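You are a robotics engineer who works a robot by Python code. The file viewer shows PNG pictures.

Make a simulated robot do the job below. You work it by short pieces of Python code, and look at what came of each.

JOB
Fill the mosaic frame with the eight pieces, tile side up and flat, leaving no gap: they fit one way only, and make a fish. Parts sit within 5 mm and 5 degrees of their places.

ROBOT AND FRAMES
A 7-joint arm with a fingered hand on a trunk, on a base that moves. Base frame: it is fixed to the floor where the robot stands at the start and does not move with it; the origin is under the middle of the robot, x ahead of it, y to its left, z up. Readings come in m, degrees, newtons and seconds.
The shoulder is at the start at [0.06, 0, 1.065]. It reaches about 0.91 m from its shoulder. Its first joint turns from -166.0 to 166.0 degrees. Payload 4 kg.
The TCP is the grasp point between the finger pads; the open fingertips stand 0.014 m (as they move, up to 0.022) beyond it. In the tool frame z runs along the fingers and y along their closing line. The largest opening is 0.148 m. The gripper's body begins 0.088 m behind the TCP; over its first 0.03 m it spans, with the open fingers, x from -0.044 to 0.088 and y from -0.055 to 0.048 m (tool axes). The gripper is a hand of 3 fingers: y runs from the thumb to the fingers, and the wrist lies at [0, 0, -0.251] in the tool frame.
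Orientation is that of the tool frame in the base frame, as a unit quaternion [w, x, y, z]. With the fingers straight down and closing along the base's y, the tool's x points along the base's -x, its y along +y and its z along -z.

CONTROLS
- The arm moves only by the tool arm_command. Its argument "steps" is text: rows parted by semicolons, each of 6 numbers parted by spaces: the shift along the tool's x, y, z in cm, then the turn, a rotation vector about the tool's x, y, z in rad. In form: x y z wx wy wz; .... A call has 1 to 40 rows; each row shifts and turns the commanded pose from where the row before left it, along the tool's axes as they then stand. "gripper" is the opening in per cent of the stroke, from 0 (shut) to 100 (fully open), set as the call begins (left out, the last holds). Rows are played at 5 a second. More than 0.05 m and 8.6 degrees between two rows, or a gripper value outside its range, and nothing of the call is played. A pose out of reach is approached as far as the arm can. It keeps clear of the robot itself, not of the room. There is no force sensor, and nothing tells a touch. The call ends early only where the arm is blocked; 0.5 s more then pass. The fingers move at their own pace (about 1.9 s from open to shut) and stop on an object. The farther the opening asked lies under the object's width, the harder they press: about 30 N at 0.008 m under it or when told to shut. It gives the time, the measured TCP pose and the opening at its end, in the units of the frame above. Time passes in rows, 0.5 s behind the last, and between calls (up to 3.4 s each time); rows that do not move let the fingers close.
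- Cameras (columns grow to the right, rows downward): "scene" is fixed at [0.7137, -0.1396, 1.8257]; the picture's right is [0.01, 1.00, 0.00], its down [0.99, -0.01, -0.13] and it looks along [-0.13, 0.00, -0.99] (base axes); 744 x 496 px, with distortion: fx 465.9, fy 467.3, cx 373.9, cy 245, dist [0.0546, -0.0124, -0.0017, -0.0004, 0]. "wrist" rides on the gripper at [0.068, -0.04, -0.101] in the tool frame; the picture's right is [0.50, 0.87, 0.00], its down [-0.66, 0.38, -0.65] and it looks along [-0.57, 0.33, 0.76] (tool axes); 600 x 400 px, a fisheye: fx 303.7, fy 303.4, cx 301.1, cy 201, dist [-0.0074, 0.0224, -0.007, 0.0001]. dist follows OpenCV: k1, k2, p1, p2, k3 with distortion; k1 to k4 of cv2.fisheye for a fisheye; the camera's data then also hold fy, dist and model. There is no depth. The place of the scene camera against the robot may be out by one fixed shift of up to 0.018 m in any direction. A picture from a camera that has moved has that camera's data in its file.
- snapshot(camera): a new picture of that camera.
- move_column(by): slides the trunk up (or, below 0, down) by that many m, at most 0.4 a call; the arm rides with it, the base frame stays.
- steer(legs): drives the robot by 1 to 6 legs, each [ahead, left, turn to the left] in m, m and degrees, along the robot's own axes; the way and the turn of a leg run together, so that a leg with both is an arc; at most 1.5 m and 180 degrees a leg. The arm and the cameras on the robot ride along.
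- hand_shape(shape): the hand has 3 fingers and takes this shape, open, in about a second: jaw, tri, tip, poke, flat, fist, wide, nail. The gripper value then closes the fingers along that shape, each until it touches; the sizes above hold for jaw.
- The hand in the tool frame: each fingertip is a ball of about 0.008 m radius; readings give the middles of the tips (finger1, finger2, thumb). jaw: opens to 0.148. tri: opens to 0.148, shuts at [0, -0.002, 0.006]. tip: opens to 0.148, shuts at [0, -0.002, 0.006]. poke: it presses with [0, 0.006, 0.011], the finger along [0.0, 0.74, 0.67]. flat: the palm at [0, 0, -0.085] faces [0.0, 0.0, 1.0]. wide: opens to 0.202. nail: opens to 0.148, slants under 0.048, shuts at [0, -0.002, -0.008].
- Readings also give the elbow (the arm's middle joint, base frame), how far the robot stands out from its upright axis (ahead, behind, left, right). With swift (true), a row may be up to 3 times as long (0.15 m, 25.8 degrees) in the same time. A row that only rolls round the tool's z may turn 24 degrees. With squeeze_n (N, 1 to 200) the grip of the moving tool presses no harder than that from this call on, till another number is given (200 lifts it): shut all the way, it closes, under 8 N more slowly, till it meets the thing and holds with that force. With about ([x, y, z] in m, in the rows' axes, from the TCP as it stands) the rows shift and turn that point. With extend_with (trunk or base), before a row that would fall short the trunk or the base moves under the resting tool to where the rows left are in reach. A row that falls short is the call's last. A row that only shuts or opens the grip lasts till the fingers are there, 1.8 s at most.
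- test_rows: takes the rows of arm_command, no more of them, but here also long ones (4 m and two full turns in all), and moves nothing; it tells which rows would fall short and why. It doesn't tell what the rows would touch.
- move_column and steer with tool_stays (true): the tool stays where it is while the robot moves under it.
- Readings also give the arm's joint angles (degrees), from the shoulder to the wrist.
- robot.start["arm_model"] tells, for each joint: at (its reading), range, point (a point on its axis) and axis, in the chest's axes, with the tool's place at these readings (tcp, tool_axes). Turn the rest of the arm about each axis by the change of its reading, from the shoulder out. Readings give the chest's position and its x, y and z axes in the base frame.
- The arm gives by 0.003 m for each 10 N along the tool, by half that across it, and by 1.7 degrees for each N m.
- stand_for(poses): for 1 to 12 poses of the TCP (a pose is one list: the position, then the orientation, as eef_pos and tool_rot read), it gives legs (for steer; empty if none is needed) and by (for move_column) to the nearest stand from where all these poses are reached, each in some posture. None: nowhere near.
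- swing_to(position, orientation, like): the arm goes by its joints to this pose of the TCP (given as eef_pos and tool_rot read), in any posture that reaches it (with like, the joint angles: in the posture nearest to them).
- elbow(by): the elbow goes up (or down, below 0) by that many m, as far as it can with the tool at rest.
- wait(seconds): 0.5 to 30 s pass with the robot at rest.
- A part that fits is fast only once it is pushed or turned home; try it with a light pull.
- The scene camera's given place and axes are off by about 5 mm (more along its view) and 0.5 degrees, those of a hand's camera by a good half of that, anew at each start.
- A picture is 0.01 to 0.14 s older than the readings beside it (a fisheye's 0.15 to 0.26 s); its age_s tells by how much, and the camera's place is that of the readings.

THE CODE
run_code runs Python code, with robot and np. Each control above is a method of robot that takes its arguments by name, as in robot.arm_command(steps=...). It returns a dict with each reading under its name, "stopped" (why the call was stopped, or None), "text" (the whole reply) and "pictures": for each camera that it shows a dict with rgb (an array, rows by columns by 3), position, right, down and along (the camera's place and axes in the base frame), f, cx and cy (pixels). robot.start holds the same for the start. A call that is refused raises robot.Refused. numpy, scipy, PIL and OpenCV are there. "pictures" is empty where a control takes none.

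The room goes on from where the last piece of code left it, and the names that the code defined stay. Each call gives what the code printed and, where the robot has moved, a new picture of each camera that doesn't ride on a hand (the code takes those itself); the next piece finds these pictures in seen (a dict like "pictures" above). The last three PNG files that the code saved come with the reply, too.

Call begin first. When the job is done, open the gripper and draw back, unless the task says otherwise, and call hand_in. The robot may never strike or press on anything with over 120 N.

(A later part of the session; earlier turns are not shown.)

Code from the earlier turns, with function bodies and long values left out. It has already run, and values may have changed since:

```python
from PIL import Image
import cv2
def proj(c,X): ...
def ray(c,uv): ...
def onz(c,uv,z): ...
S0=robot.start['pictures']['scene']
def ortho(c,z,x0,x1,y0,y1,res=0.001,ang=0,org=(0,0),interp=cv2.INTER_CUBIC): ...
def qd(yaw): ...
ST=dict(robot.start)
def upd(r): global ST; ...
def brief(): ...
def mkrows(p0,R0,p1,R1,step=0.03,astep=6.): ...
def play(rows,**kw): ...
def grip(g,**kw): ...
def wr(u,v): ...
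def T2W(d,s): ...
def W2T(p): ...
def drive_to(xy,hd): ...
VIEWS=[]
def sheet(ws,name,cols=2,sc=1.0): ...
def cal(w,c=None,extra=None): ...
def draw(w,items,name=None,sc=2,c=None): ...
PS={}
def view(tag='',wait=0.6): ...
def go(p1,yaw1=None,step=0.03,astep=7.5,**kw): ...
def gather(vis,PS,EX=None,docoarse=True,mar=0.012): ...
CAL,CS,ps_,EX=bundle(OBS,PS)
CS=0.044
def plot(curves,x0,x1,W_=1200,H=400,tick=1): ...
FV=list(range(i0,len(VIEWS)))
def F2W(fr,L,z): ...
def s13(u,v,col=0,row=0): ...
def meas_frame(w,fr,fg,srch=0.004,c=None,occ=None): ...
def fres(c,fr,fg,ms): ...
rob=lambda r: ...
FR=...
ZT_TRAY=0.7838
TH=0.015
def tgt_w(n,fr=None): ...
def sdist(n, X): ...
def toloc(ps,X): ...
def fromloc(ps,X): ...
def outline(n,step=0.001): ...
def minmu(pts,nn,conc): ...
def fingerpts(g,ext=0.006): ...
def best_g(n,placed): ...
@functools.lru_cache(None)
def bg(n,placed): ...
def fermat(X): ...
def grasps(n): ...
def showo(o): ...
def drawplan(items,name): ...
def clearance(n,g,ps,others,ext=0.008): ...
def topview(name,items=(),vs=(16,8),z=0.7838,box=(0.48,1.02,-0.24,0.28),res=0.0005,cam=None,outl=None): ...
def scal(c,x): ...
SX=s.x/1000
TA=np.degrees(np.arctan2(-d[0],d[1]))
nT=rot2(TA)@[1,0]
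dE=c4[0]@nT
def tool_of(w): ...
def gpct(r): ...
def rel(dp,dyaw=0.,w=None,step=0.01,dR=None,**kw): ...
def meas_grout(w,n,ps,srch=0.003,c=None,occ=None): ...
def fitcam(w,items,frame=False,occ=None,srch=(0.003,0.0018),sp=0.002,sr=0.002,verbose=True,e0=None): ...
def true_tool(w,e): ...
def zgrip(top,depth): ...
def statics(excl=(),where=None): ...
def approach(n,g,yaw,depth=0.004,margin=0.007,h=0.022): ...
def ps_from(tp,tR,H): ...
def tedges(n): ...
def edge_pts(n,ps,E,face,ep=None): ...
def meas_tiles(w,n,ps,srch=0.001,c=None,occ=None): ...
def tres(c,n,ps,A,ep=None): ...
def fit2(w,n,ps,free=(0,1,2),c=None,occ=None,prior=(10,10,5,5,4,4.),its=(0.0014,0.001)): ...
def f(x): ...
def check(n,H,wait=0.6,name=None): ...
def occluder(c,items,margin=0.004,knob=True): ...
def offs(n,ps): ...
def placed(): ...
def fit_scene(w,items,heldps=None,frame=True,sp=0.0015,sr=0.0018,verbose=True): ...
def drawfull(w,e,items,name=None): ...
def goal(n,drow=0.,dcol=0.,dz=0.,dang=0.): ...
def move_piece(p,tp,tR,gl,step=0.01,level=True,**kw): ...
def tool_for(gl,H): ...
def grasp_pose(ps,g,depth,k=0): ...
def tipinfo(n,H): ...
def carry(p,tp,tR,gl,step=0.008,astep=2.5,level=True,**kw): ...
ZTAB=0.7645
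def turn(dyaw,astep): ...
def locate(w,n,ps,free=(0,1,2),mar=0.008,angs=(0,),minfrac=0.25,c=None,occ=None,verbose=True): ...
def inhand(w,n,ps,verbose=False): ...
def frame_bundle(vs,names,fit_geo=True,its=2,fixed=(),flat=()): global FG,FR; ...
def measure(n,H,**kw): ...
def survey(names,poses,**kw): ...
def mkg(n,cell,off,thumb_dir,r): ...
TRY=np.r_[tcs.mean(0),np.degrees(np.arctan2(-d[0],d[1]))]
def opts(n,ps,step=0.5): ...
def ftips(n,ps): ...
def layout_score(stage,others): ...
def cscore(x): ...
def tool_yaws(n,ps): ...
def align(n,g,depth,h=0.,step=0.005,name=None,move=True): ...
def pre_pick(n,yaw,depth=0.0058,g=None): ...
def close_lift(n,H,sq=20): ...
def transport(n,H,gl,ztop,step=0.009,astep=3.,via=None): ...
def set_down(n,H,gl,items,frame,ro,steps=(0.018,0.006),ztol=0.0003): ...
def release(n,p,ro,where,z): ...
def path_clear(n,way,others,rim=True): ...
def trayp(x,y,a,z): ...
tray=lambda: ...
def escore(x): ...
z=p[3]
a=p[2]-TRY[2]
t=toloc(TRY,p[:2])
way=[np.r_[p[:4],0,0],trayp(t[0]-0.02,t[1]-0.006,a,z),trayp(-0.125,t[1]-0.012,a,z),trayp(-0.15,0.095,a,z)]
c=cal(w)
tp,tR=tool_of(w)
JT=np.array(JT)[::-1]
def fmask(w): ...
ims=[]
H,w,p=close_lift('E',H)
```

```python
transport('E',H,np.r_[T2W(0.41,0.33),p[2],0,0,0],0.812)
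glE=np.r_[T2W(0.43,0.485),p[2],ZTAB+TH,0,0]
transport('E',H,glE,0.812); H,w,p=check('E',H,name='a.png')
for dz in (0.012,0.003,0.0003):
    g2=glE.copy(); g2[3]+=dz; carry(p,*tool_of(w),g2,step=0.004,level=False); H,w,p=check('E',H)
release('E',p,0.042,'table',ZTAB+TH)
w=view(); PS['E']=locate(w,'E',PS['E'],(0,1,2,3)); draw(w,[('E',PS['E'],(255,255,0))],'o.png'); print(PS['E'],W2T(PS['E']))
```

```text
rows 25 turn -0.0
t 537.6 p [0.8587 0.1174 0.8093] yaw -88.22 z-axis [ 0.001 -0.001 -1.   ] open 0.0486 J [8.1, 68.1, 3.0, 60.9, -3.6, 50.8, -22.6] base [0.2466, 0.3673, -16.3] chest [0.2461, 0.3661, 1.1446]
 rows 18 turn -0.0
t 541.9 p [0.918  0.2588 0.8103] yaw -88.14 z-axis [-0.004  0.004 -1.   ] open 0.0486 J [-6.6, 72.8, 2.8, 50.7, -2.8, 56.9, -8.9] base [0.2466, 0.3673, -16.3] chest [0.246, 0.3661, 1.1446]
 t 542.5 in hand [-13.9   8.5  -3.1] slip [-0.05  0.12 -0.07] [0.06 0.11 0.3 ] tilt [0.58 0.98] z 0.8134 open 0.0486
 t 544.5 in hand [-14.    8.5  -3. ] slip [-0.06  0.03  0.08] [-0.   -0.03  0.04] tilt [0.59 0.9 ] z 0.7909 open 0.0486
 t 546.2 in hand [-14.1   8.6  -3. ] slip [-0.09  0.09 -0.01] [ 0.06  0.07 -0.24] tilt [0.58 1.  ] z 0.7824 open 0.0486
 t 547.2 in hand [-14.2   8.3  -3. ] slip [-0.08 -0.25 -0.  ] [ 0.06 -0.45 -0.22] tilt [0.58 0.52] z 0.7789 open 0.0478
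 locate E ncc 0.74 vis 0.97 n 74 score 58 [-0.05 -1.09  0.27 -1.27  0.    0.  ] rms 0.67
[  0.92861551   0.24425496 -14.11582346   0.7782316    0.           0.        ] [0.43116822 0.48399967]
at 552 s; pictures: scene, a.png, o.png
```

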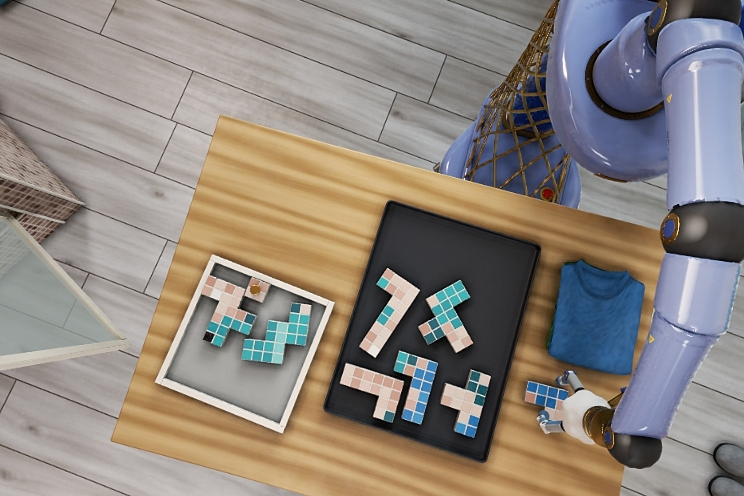

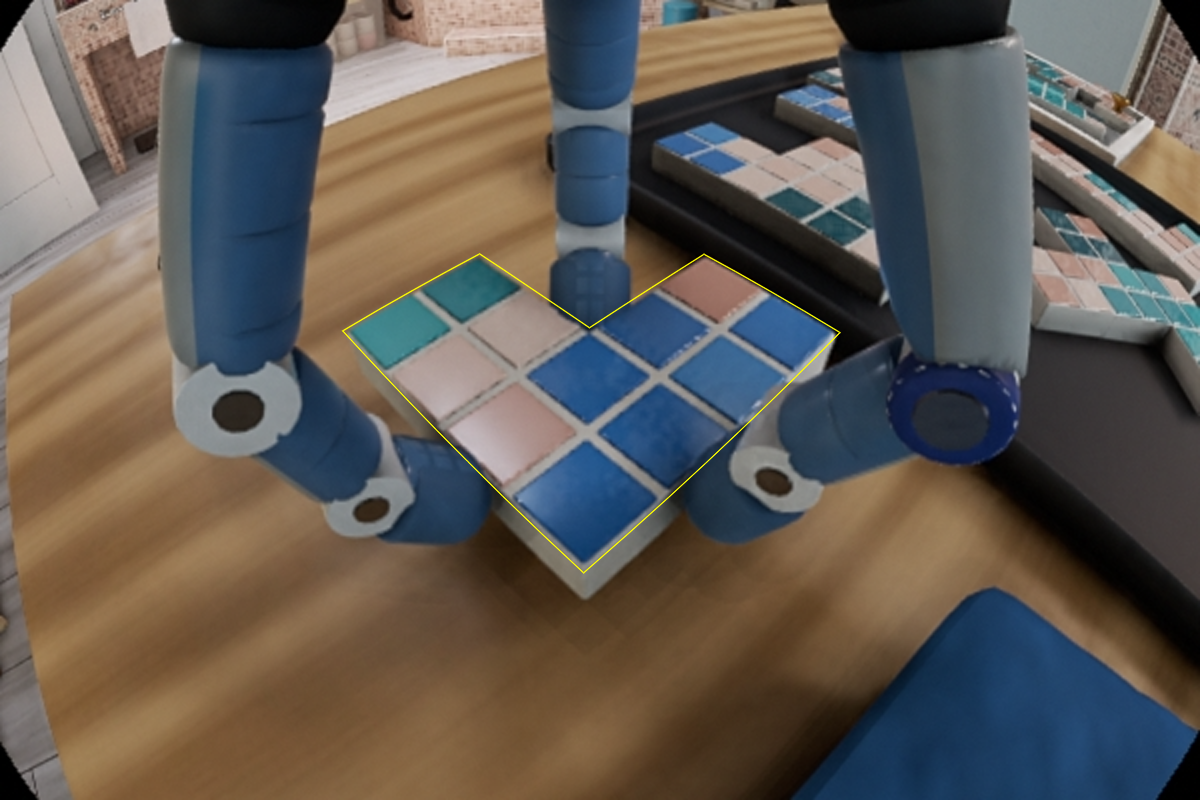

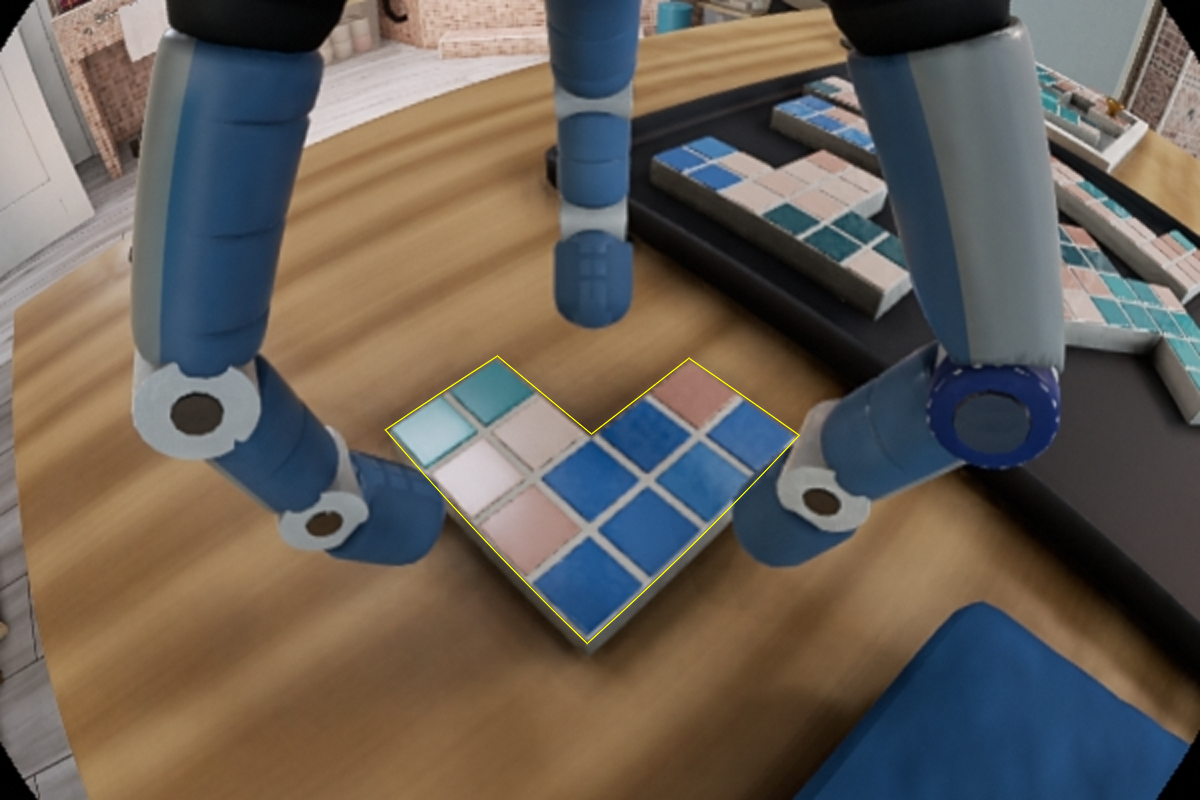

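```python
go([0.92,0.26,0.93],-88,gripper=100); LK=[]
for xyz,yw in [([*T2W(0.18,0.70),1.15],0),([*T2W(0.18,0.70),1.15],50),([*T2W(0.25,0.70),1.15],-50)]:
    go(xyz,yw); LK.append(view()); brief()
def floormap(ws,name,box=(-0.9,1.9,-0.6,2.0),res=0.003):
    ims=[]
    for w in ws:
        c=cal(w); im=ortho(c,0.0,*box,res,TA,nT*dE); px=lambda q:((np.array(q)-[box[0],box[2]])/res)[...,::-1].astype(np.int32)
        cv2.polylines(im,[px([[0,-0.385],[0,0.668],[0.744,0.668],[0.744,-0.385]])],True,(255,0,0),2)
        for k in np.arange(-0.5,2,0.5):
            cv2.line(im,tuple(px([k,box[2]])),tuple(px([k,box[3]])),(0,255,0),1); cv2.putText(im,'d%.1f'%k,tuple(px([k,box[2]])),0,.6,(0,255,0),2)
            cv2.line(im,tuple(px([box[0],k])),tuple(px([box[1],k])),(0,255,0),1); cv2.putText(im,'s%.1f'%k,tuple(px([box[0]+.06,k])),0,.6,(0,255,0),2)
        ims.append(im)
    Image.fromarray(np.hstack(ims)).save(name)
sheet(LK,'a.png',2,1.3); floormap(LK[:2],'b.png')
```

```text
t 556.6 p [0.7462 0.5184 1.1508] yaw 0.12 z-axis [ 0.004  0.008 -1.   ] open 0.1479 J [-16.4, 21.9, 27.7, 84.6, -9.9, 75.6, -61.2] base [0.2466, 0.3673, -16.3] chest [0.2458, 0.3663, 1.1446]
t 558.9 p [0.7426 0.5207 1.1505] yaw 49.54 z-axis [-0.004 -0.006 -1.   ] open 0.1479 J [-11.0, 23.6, 36.7, 84.3, -14.5, 77.1, -107.0] base [0.2466, 0.3673, -16.3] chest [0.2459, 0.3662, 1.1446]
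t 562.8 p [0.8123 0.501  1.1501] yaw -49.65 z-axis [-0.003 -0.001 -1.   ] open 0.1479 J [-23.3, 32.0, 15.8, 67.1, -8.4, 82.0, -18.5] base [0.2466, 0.3673, -16.3] chest [0.2459, 0.3662, 1.1446]
at 563 s; pictures: scene, a.png, b.png
```

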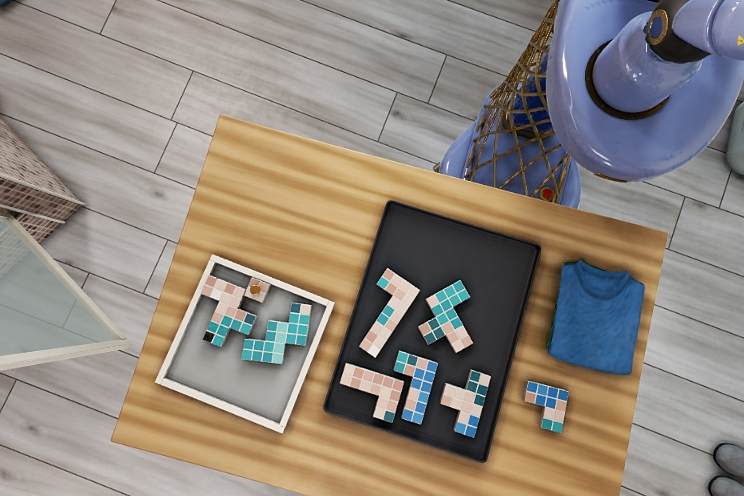

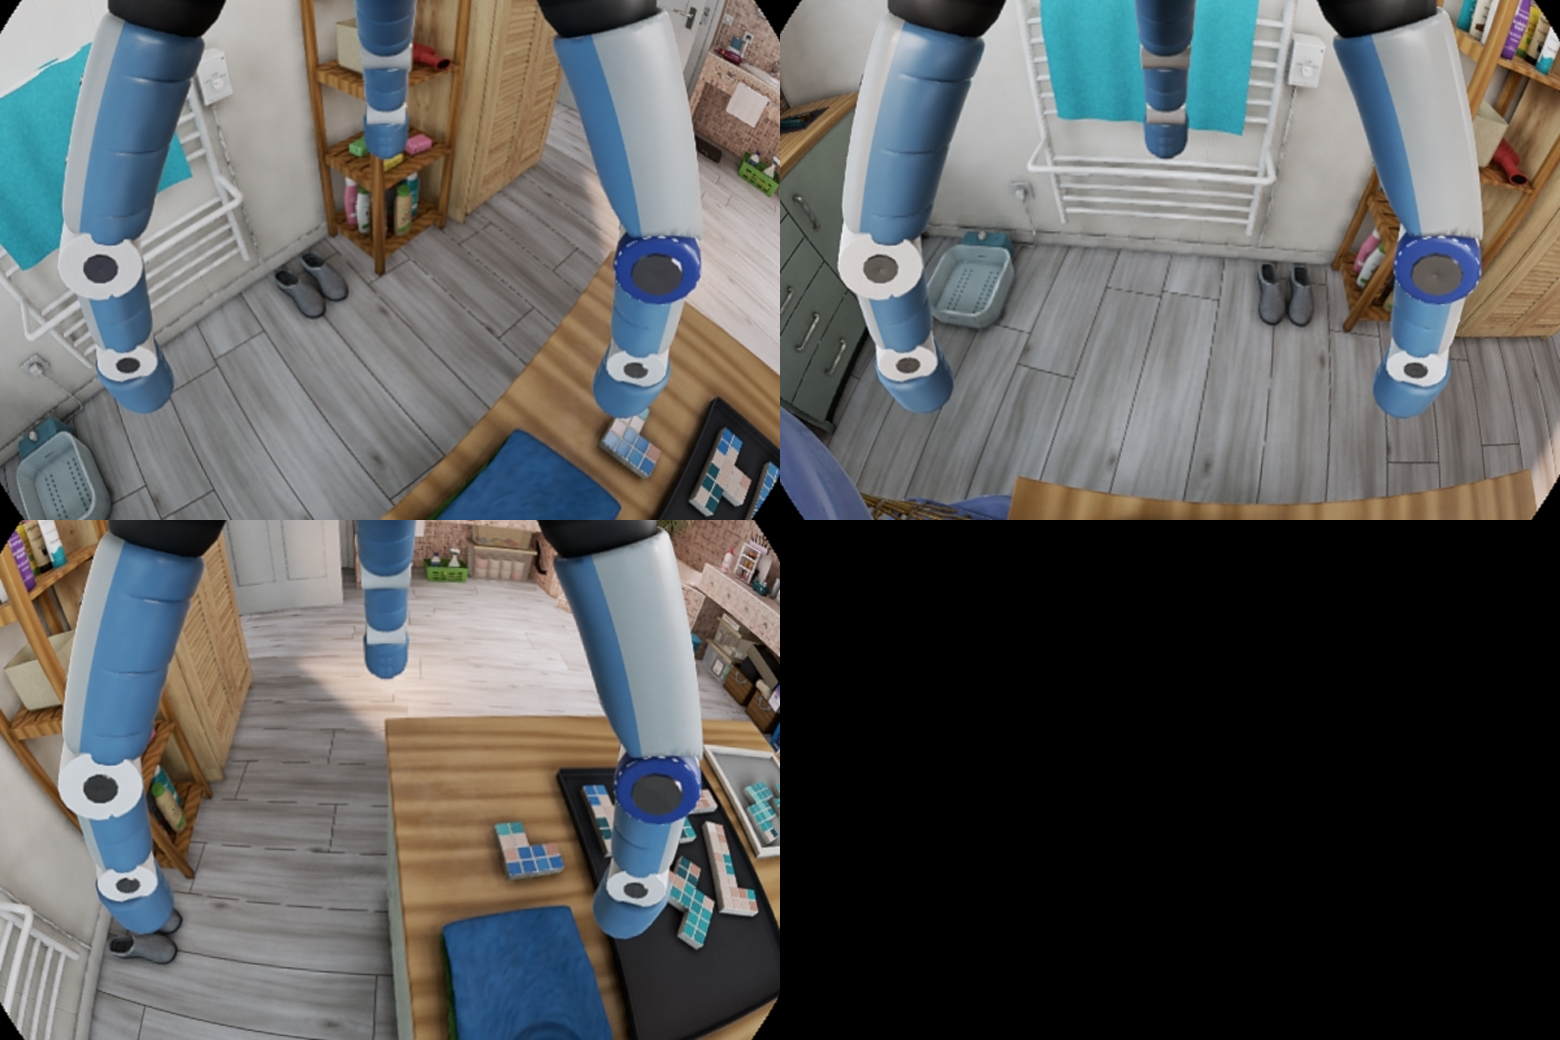

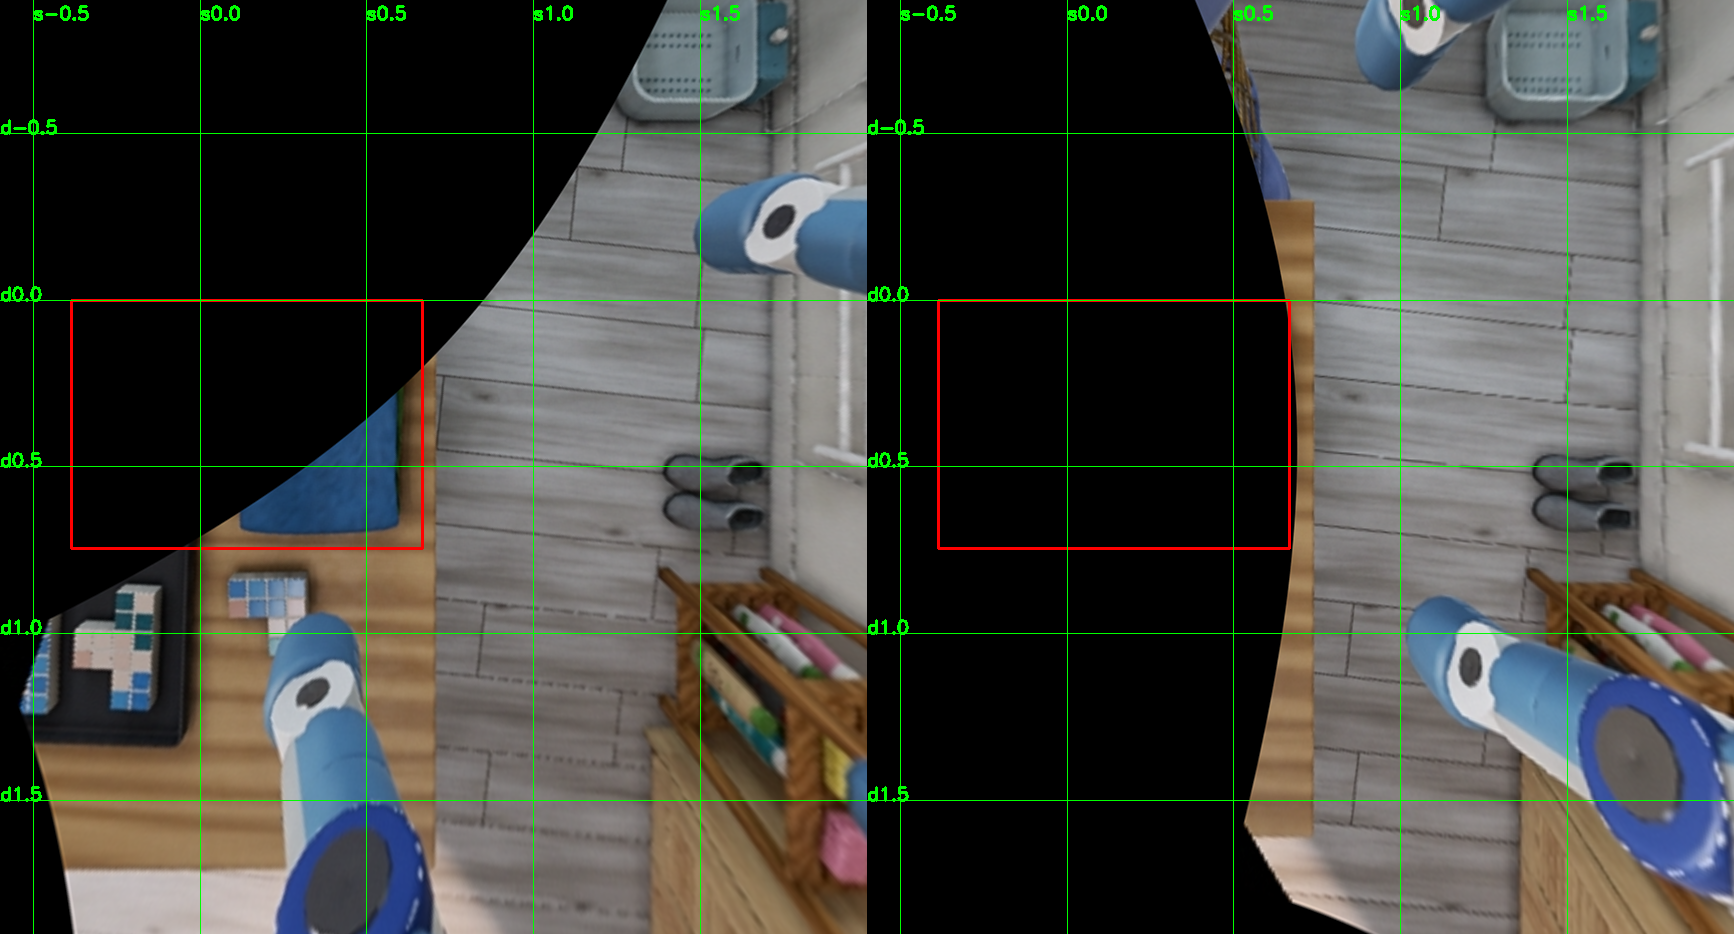

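```python
b=np.array(ST['robot x, y, heading']); 
go([*fromloc(b,[0.40,-0.03]),1.10],-60); brief(); print(ST['stands out'],ST['elbow'])
S1=scal(S0,SX)
ims=[]
for z in (0.08,0.25):
    im=ortho(S1,z,-0.4,0.4,-0.4,0.4,0.001)
    for r_ in (200,250,300): cv2.circle(im,(403,400),r_,(255,0,0),1)
    ims.append(im)
Image.fromarray(np.hstack(ims)).save('a.png')
for w,uvs in [(LK[0],[(312,317),(337,300),(380,273),(440,226),(462,222),(541,160)]),(LK[1],[(1270,324),(1301,325),(1346,331)])]:
    print(W2T(onz(cal(w),[s13(u%780,v) for u,v in uvs],0.0)).round(3).tolist())
print('table left edge',W2T(onz(cal(LK[2]),[s13(386,719,0,1),s13(395,850,0,1),s13(412,1030,0,1)],0.765)).round(3), W2T(onz(cal(LK[1]),[s13(1016-780,478),s13(1530-780,470)],0.765)).round(3))
print('table side foot',W2T(onz(cal(LK[2]),[s13(388,850,0,1),s13(397,1030,0,1)],0.0)).round(3))
```

```text
t 565.6 p [0.6216 0.2265 1.0987] yaw -59.75 z-axis [ 0.003  0.005 -1.   ] open 0.1479 J [6.6, 0.9, 1.4, 119.1, 0.3, 59.9, -51.6] base [0.2466, 0.3673, -16.3] chest [0.2458, 0.366, 1.1446]
[0.489, 0.333, 0.32, 0.328] [0.3414, 0.3332, 1.4811]
[[0.48, 1.408], [0.601, 1.403], [0.814, 1.384], [1.2, 1.393], [1.296, 1.339], [2.084, 1.339]]
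[[0.506, 1.398], [0.629, 1.4], [0.816, 1.381]]
table left edge [[0.737 0.665]
 [0.455 0.671]
 [0.205 0.671]] [[-0.003  0.664]
 [ 0.74   0.663]]
table side foot [[0.902 0.644]
 [0.261 0.661]]
at 566 s; pictures: scene, a.png
```

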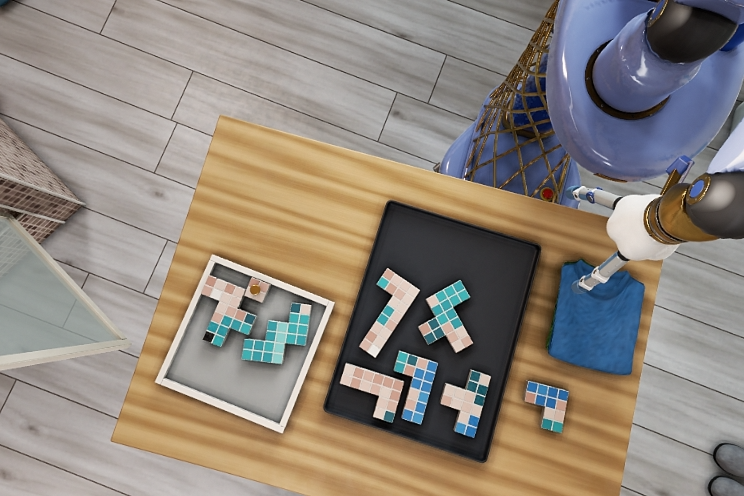

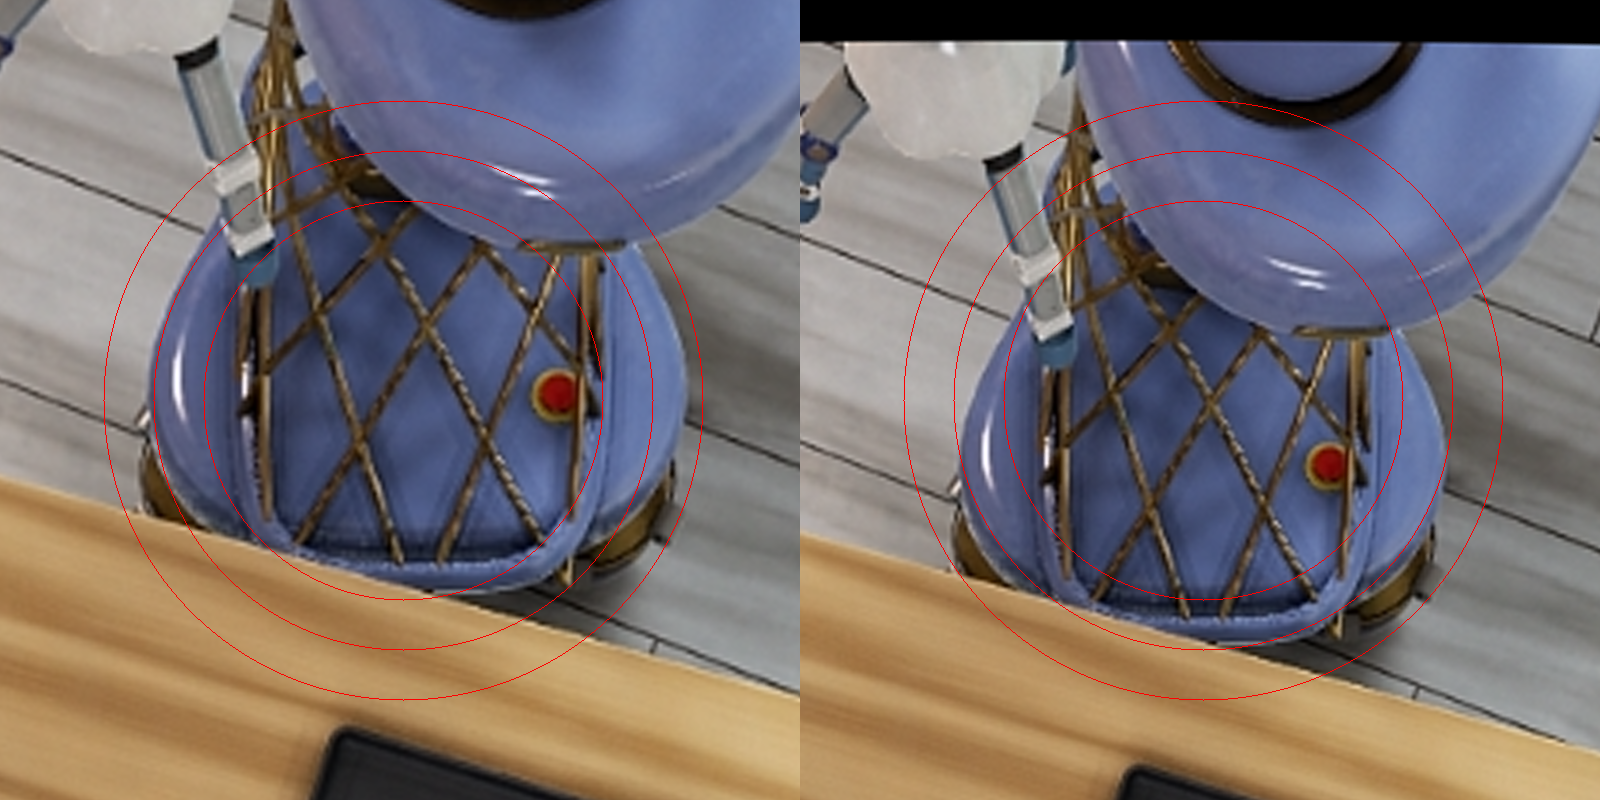

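```python
def drv(d,s,hd=None):
    r=drive_to(T2W(d,s),TA if hd is None else hd)
    assert not r['stopped']
drv(-0.28,0.75); drv(-0.28,1.02); 
if abs(W2T(ST['robot x, y, heading'][:2])[1]-1.02)>0.01 or abs(ST['robot x, y, heading'][2]-TA)>0.7: drv(-0.27,1.02)
drv(0.1,1.02); print(ST['stands out'])
w=view('drive'); sheet([w],'a.png',1,1.6)
```

```text
base [0.3132, 0.6914, -15.4] table coords [-0.282  0.75 ]
base [0.3877, 0.9549, -15.1] table coords [-0.28   1.024]
base [0.7534, 0.8465, -15.2] table coords [0.101 1.017]
[0.49, 0.337, 0.309, 0.328]
at 575 s; pictures: scene, a.png
```

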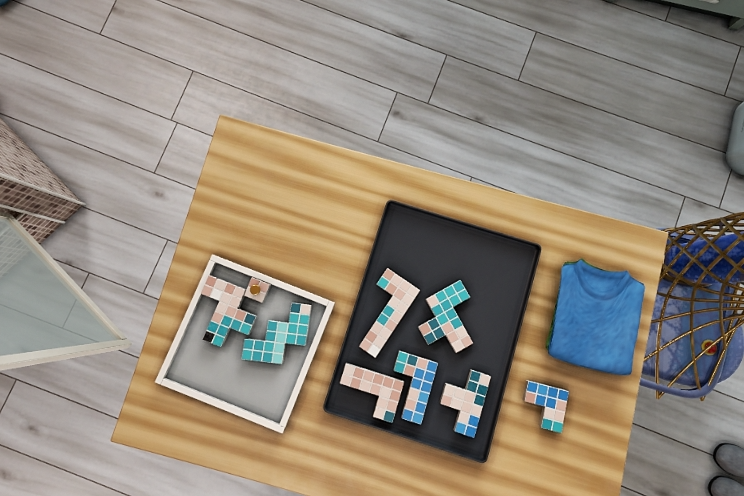

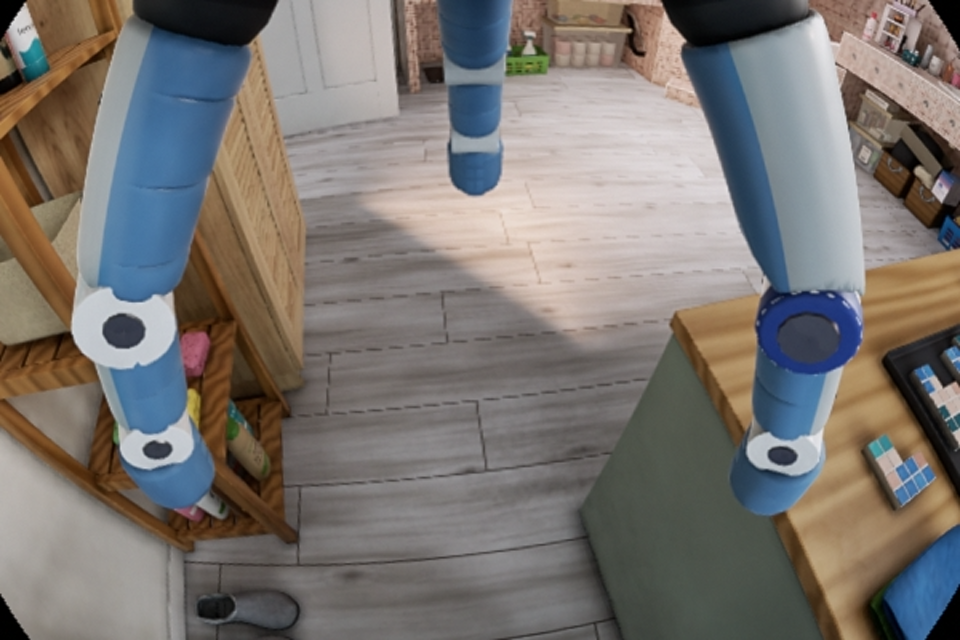

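```python
f16=lambda u,v: np.array([599-((u+.5)/1.6-.5),399-((v+.5)/1.6-.5)])
print(W2T(onz(cal(w),[f16(581,512),f16(298,543),f16(299,608),f16(303,385)],0.0)).round(3))
drv(0.5,1.018); drv(0.85,1.015); drv(1.0,1.0); drv(1.12,0.93); drv(1.2,0.5)
b=ST['robot x, y, heading']; r=upd(robot.steer(legs=[[0,0,-90],[0,0,-90]])); print(ST['robot x, y, heading'],W2T(ST['robot x, y, heading'][:2]))
w=view('drive'); sheet([w],'a.png',1,1.6); brief()
```

```text
[[0.729 0.656]
 [0.795 1.381]
 [0.624 1.396]
 [1.286 1.342]]
base [1.136, 0.7385, -15.4] table coords [0.499 1.016]
base [1.4729, 0.646, -15.7] table coords [0.848 1.017]
base [1.6176, 0.5856, -15.3] table coords [1.004 0.997]
base [1.7126, 0.4927, -15.4] table coords [1.12  0.933]
base [1.6751, 0.0553, -15.8] table coords [1.201 0.502]
[1.6755, 0.0528, 164.4] [1.20204435 0.49953757]
t 596.3 p [1.2974 0.1906 1.0986] yaw 120.67 z-axis [ 0. -0. -1.] open 0.1479 J [6.5, 1.0, 1.5, 119.1, 0.0, 60.0, -51.2] base [1.6755, 0.0528, 164.4] chest [1.6722, 0.0559, 1.1441]
at 596 s; pictures: scene, a.png
```

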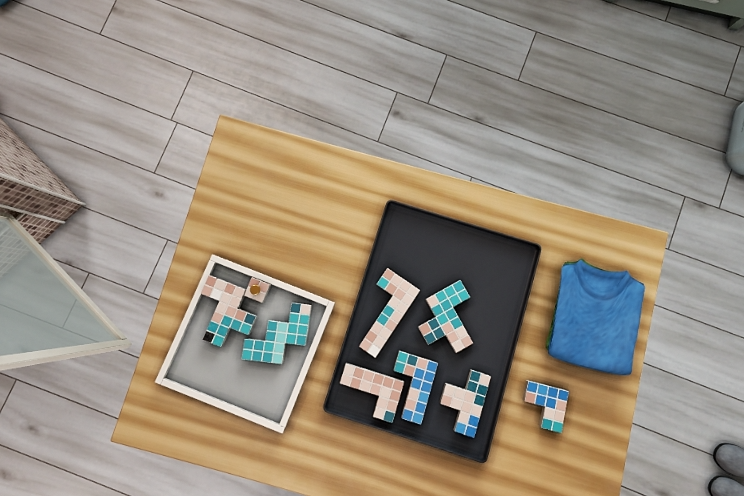

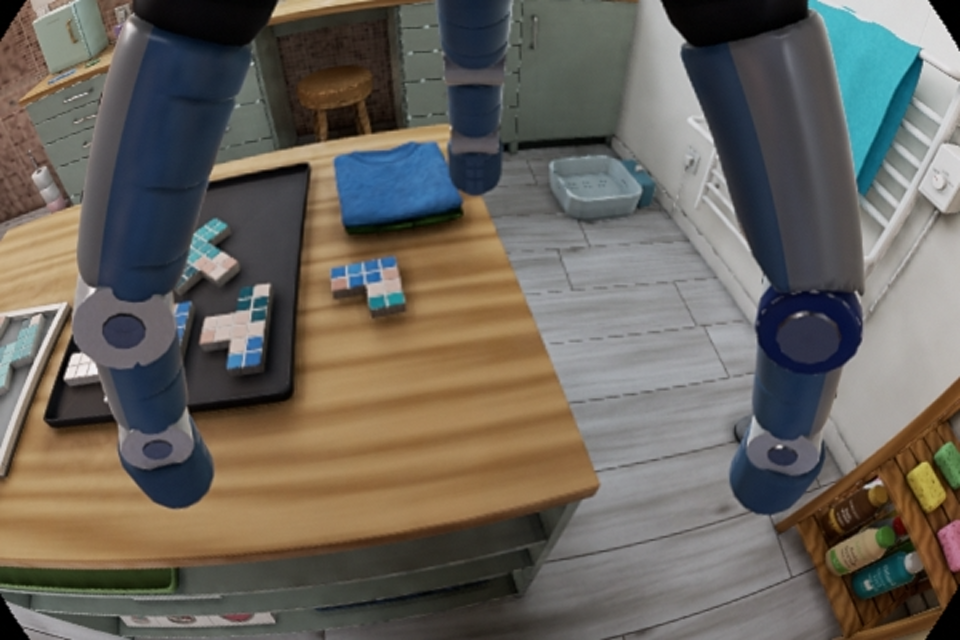

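```python
print('far edge',W2T(onz(cal(w),[f16(598,484),f16(300,540),f16(10,552)],0.765)).round(3))
HF=TA+180
drv(1.10,-0.08,HF); drv(1.015,-0.08,HF); brief()
go([*fromloc(FR,[0.12,0.03]),0.95],120)
i0=len(VIEWS)
for L,z,yw in [([0.10,0.0],0.88,128),([0.03,-0.02],0.86,128),([0.06,0.06],0.87,173),([0.08,0.08],0.87,218),([0.0,0.0],0.90,-60),([0.06,-0.07],0.87,83),([0.08,-0.08],0.87,38),([0.02,0.0],0.96,128)]:
    go([*fromloc(FR,L),z],yw); w=view('frame2'); EX[len(VIEWS)-1]=fit_scene(w,placed())
FV3=list(range(i0,len(VIEWS)))
sheet([VIEWS[v] for v in FV3],'a.png',3,0.9); brief()
```

```text
far edge [[ 0.743  0.666]
 [ 0.738  0.38 ]
 [ 0.737 -0.008]]
base [1.4177, -0.4758, 164.1] table coords [ 1.095 -0.079]
base [1.3405, -0.451, 164.0] table coords [ 1.014 -0.076]
t 601.6 p [ 0.966  -0.3155  1.0976] yaw 120.25 z-axis [-0.001 -0.002 -1.   ] open 0.1479 J [6.5, 1.0, 1.5, 119.1, 0.1, 60.0, -51.2] base [1.3405, -0.451, 164.0] chest [1.3401, -0.4545, 1.1446]
 scene {'C': 71, 'D': 55, '#': 4} frame 57 e [-1.1  2.5  0.7  0.2 -0.6 -0.8] rms 0.79 sd [0.23 0.32 0.1 ]
 scene {'C': 134, 'D': 114, '#': 8} frame 29 e [-0.2  0.8 -0.7 -1.  -0.5 -1.9] rms 0.80 sd [0.16 0.15 0.07]
 scene {'C': 136, 'D': 25} frame 12 e [-0.3  0.2  0.9 -0.6 -1.4 -2.1] rms 0.77 sd [0.27 0.32 0.11]
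 scene {'C': 83, 'D': 34} frame 52 e [-0.2  0.1 -0.1  0.8 -0.7 -2.9] rms 0.81 sd [0.23 0.24 0.1 ]
 scene {'C': 113, 'D': 114} frame 50 e [ 0.6 -0.1 -0.1 -2.1 -0.4 -1.3] rms 0.76 sd [0.17 0.14 0.07]
 scene {'C': 58, 'D': 111, '#': 4} frame 17 e [ 0.7 -0.5  0.5 -4.6  1.1 -2.6] rms 0.72 sd [0.3  0.29 0.1 ]
 scene {'C': 65, 'D': 93} frame 47 e [ 0.  -0.6  1.5 -1.2  2.1  0.3] rms 0.82 sd [0.21 0.22 0.09]
 scene {'C': 124, 'D': 104, '#': 8} frame 59 e [-1.5  1.4  1.   0.8  0.6 -1.7] rms 0.73 sd [0.29 0.27 0.12]
t 629.0 p [ 0.8134 -0.4065  0.9618] yaw 127.69 z-axis [ 0.005 -0.003 -1.   ] open 0.1479 J [10.4, 36.4, 30.2, 100.5, -23.0, 49.8, -23.6] base [1.3408, -0.451, 164.0] chest [1.3412, -0.4534, 1.1451]
at 629 s; pictures: scene, a.png
```

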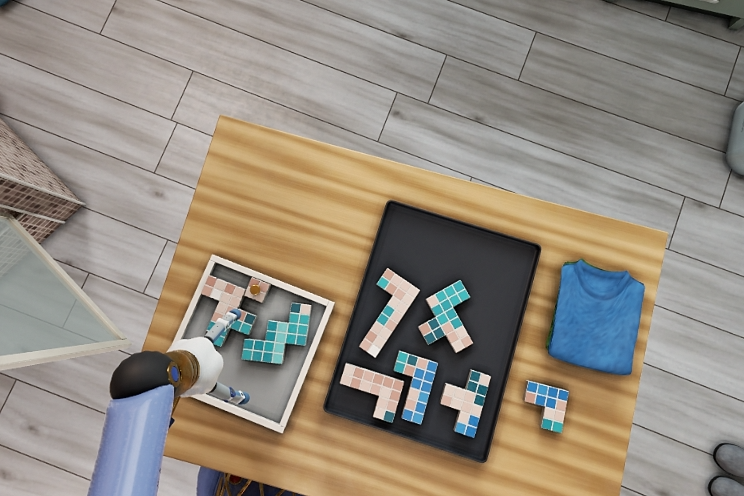

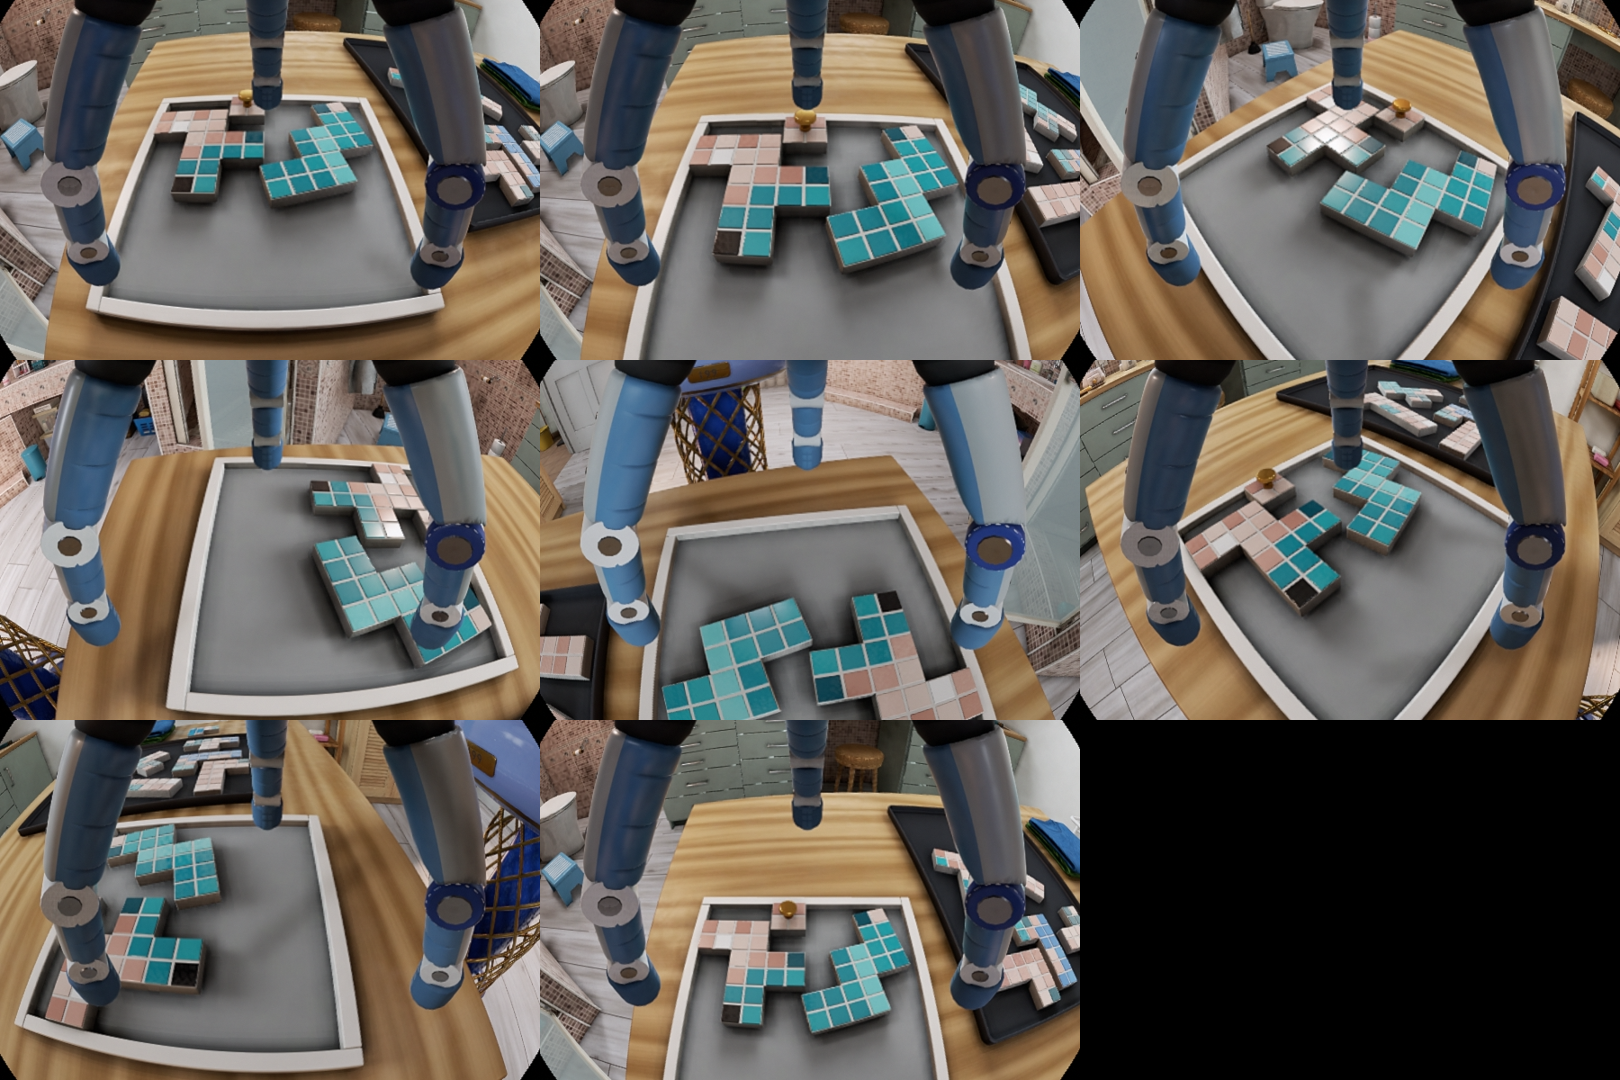

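```python
far=np.array([5,5,0,0.5,0,0.])
for v in FV+[48]: VIEWS[v]['occ']={'D':far,'C':far}
VIEWS[48]['occ']={'D':VIEWS[49]['occ']['D'],'C':far}
for v in range(49,53): VIEWS[v]['occ']['C']=far
allv=FV+list(range(48,53))+FV3
frame_bundle(allv,['#','D','C'],its=2,flat=('D','C'))
m=np.mean([EX[v] for v in allv],0); print((m*1000).round(2),(np.std([EX[v] for v in allv],0)*1000).round(2))
print(PS['#'])
go([*fromloc(FR,[0.10,-0.066]),0.86],158)
r=upd(robot.hand_shape(shape='poke')); print(r['fingertips'],r['opening']); w=view(); sheet([w],'a.png',1,1.6)
```

```text
FR [  0.7952  -0.401  -21.7656] {'hi': 0.1324, 'ho': 0.1458, 'zw': 0.7815} rms 0.70 [27, 19, 38, 47, 23, 30, 53, 17, 28, 31, 41, 23, 57, 29, 12, 52, 49, 17, 48, 59]
  # n 115 off [ 0.52  0.05  0.2  -0.42 -0.    0.  ]
  D n 657 off [29.97 -0.57 -0.09 -0.42 -0.03  0.01]
  C n 784 off [-23.18  76.85  14.11  -0.39   0.    -0.01]
[ 0.05  0.05  0.04 -0.34 -0.32 -0.31] [0.46 0.59 0.48 0.76 0.54 0.82]
[  0.68537914  -0.38075202 -21.57017132   0.78748256  -0.00473642   0.00182374]
[[0.0153, 0.0082, -0.0311], [-0.0154, 0.0083, -0.031], [0.0002, 0.0026, 0.005]] 0.0001
at 633 s; pictures: scene, a.png
```

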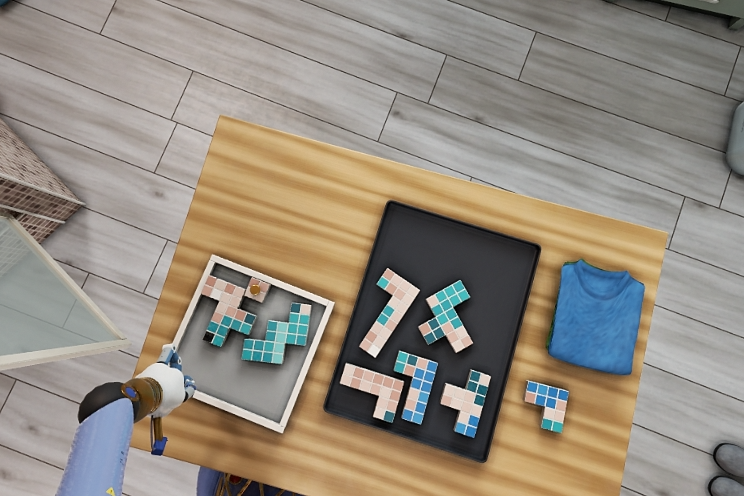

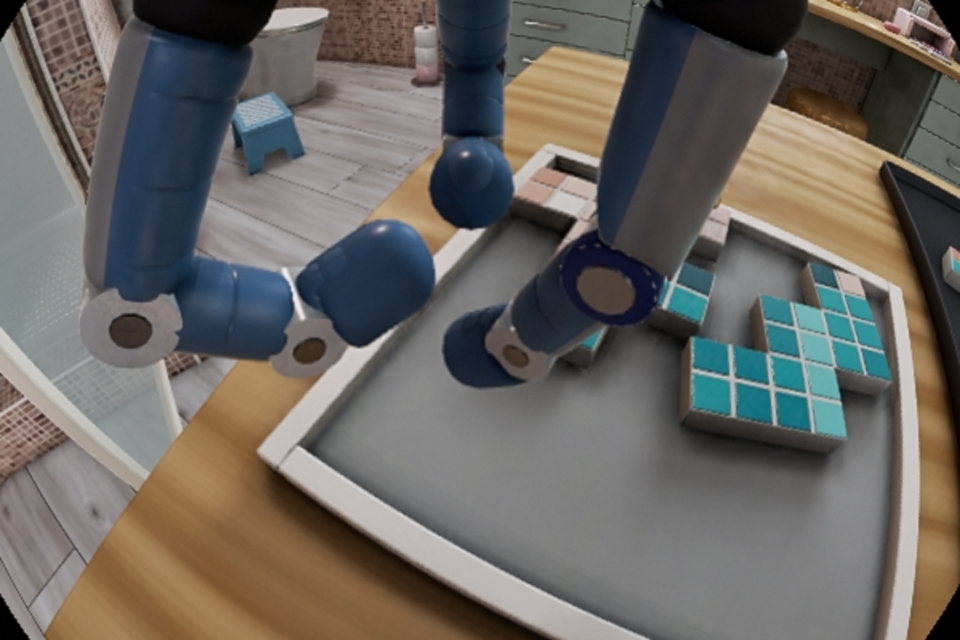

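```python
ZT_FR=0.7875
for n in 'DC#': PS[n][3:]=[ZT_FR,0,0]
PM=np.zeros((400,600),np.uint8)
for poly in [[(130,0),(285,0),(255,55),(203,250),(290,258),(335,235),(385,212),(425,225),(443,268),(428,305),(355,355),(330,382),(280,385),(255,365),(170,362),(130,375),(75,345),(75,230),(100,110)],
             [(434,0),(518,0),(510,140),(522,185),(505,228),(465,237),(425,205),(425,165),(436,130)],
             [(640,0),(815,0),(795,75),(730,190),(680,275),(660,320),(600,335),(555,380),(490,397),(445,380),(435,335),(470,303),(505,298),(555,255),(590,225),(605,110)]]:
    cv2.fillPoly(PM,[np.array([f16(*q) for q in poly]).round().astype(np.int32)],1)
_view=view
def view(tag='',wait=0.6):
    w=_view(tag,wait)
    if ST['shape']=='poke': w['mask3']=PM>0
    return w
def look(n,name='o.png',mar=0.004,pred=None,free=(0,1,2)):
    w=view(); ps=PS[n] if pred is None else pred
    e=fit_scene(w,{k:v for k,v in placed().items() if k!=n},{n:ps},verbose=False); EX[len(VIEWS)-1]=e
    q=locate(w,n,ps,free,c=cal(w,extra=e),mar=mar,angs=(-1,0,1),verbose=False,minfrac=0.15); tp,tR=true_tool(w,e)
    if q is not None: PS[n]=q
    print(' t',ST['clock'],n,None if q is None else offs(n,q),'n',w.get('nfit'),'tool row,col,z',(toloc(FR,tp[:2])*1000).round(1),round((tp[2]-ZT_FR)*1000,1))
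    if name: drawfull(w,e,placed(),name)
    return w,tp,tR
def fcell(r,c): return (np.array([r,c],float)-3)*CS
def poke_to(L,zrel,ang,w=None,tp=None,tR=None,step=0.004):
    tgt=np.r_[fromloc(FR,L),ZT_FR+zrel]
    play(mkrows(tp,tR,tgt,qd(FR[2]+ang-90),step,4))
ZP=0.0008     # TCP above the tile tops while pushing: tip about 3 mm over the floor
L0=fcell(3,1.5)+[0.030+0.018,0]
go([*fromloc(FR,L0),0.83],FR[2]+180-90); w,tp,tR=look('D',name='a.png')
poke_to(L0,ZP,180,tp=tp,tR=tR); w,tp,tR=look('D')
poke_to(fcell(3,1.5)+[0.020,0],ZP,180,tp=tp,tR=tR); w,tp,tR=look('D',pred=goal('D',0.0105,-0.0004),mar=0.006); print(ST['fingertips'])
```

```text
locate D ncc 0.91 vis 0.20 n 19 score 14 [ 0.    0.55 -0.3   0.    0.    0.  ] rms 1.02
 t 636.0 D [29.77 -0.06 -0.39  0.    0.    0.  ] n 19 tool row,col,z [ 48.1 -66.5] 42.8
 t 639.1 D [29.58 -0.17 -0.08  0.    0.    0.  ] n 45 tool row,col,z [ 48.  -65.5] 0.3
 t 641.6 D [12.91 -0.74 -0.7   0.    0.    0.  ] n 45 tool row,col,z [ 20.4 -66.7] 1.1
[[0.0161, 0.0085, -0.0318], [-0.0159, 0.0094, -0.0336], [0.0003, 0.0001, 0.0057]]
at 642 s; pictures: scene, a.png, o.png
```

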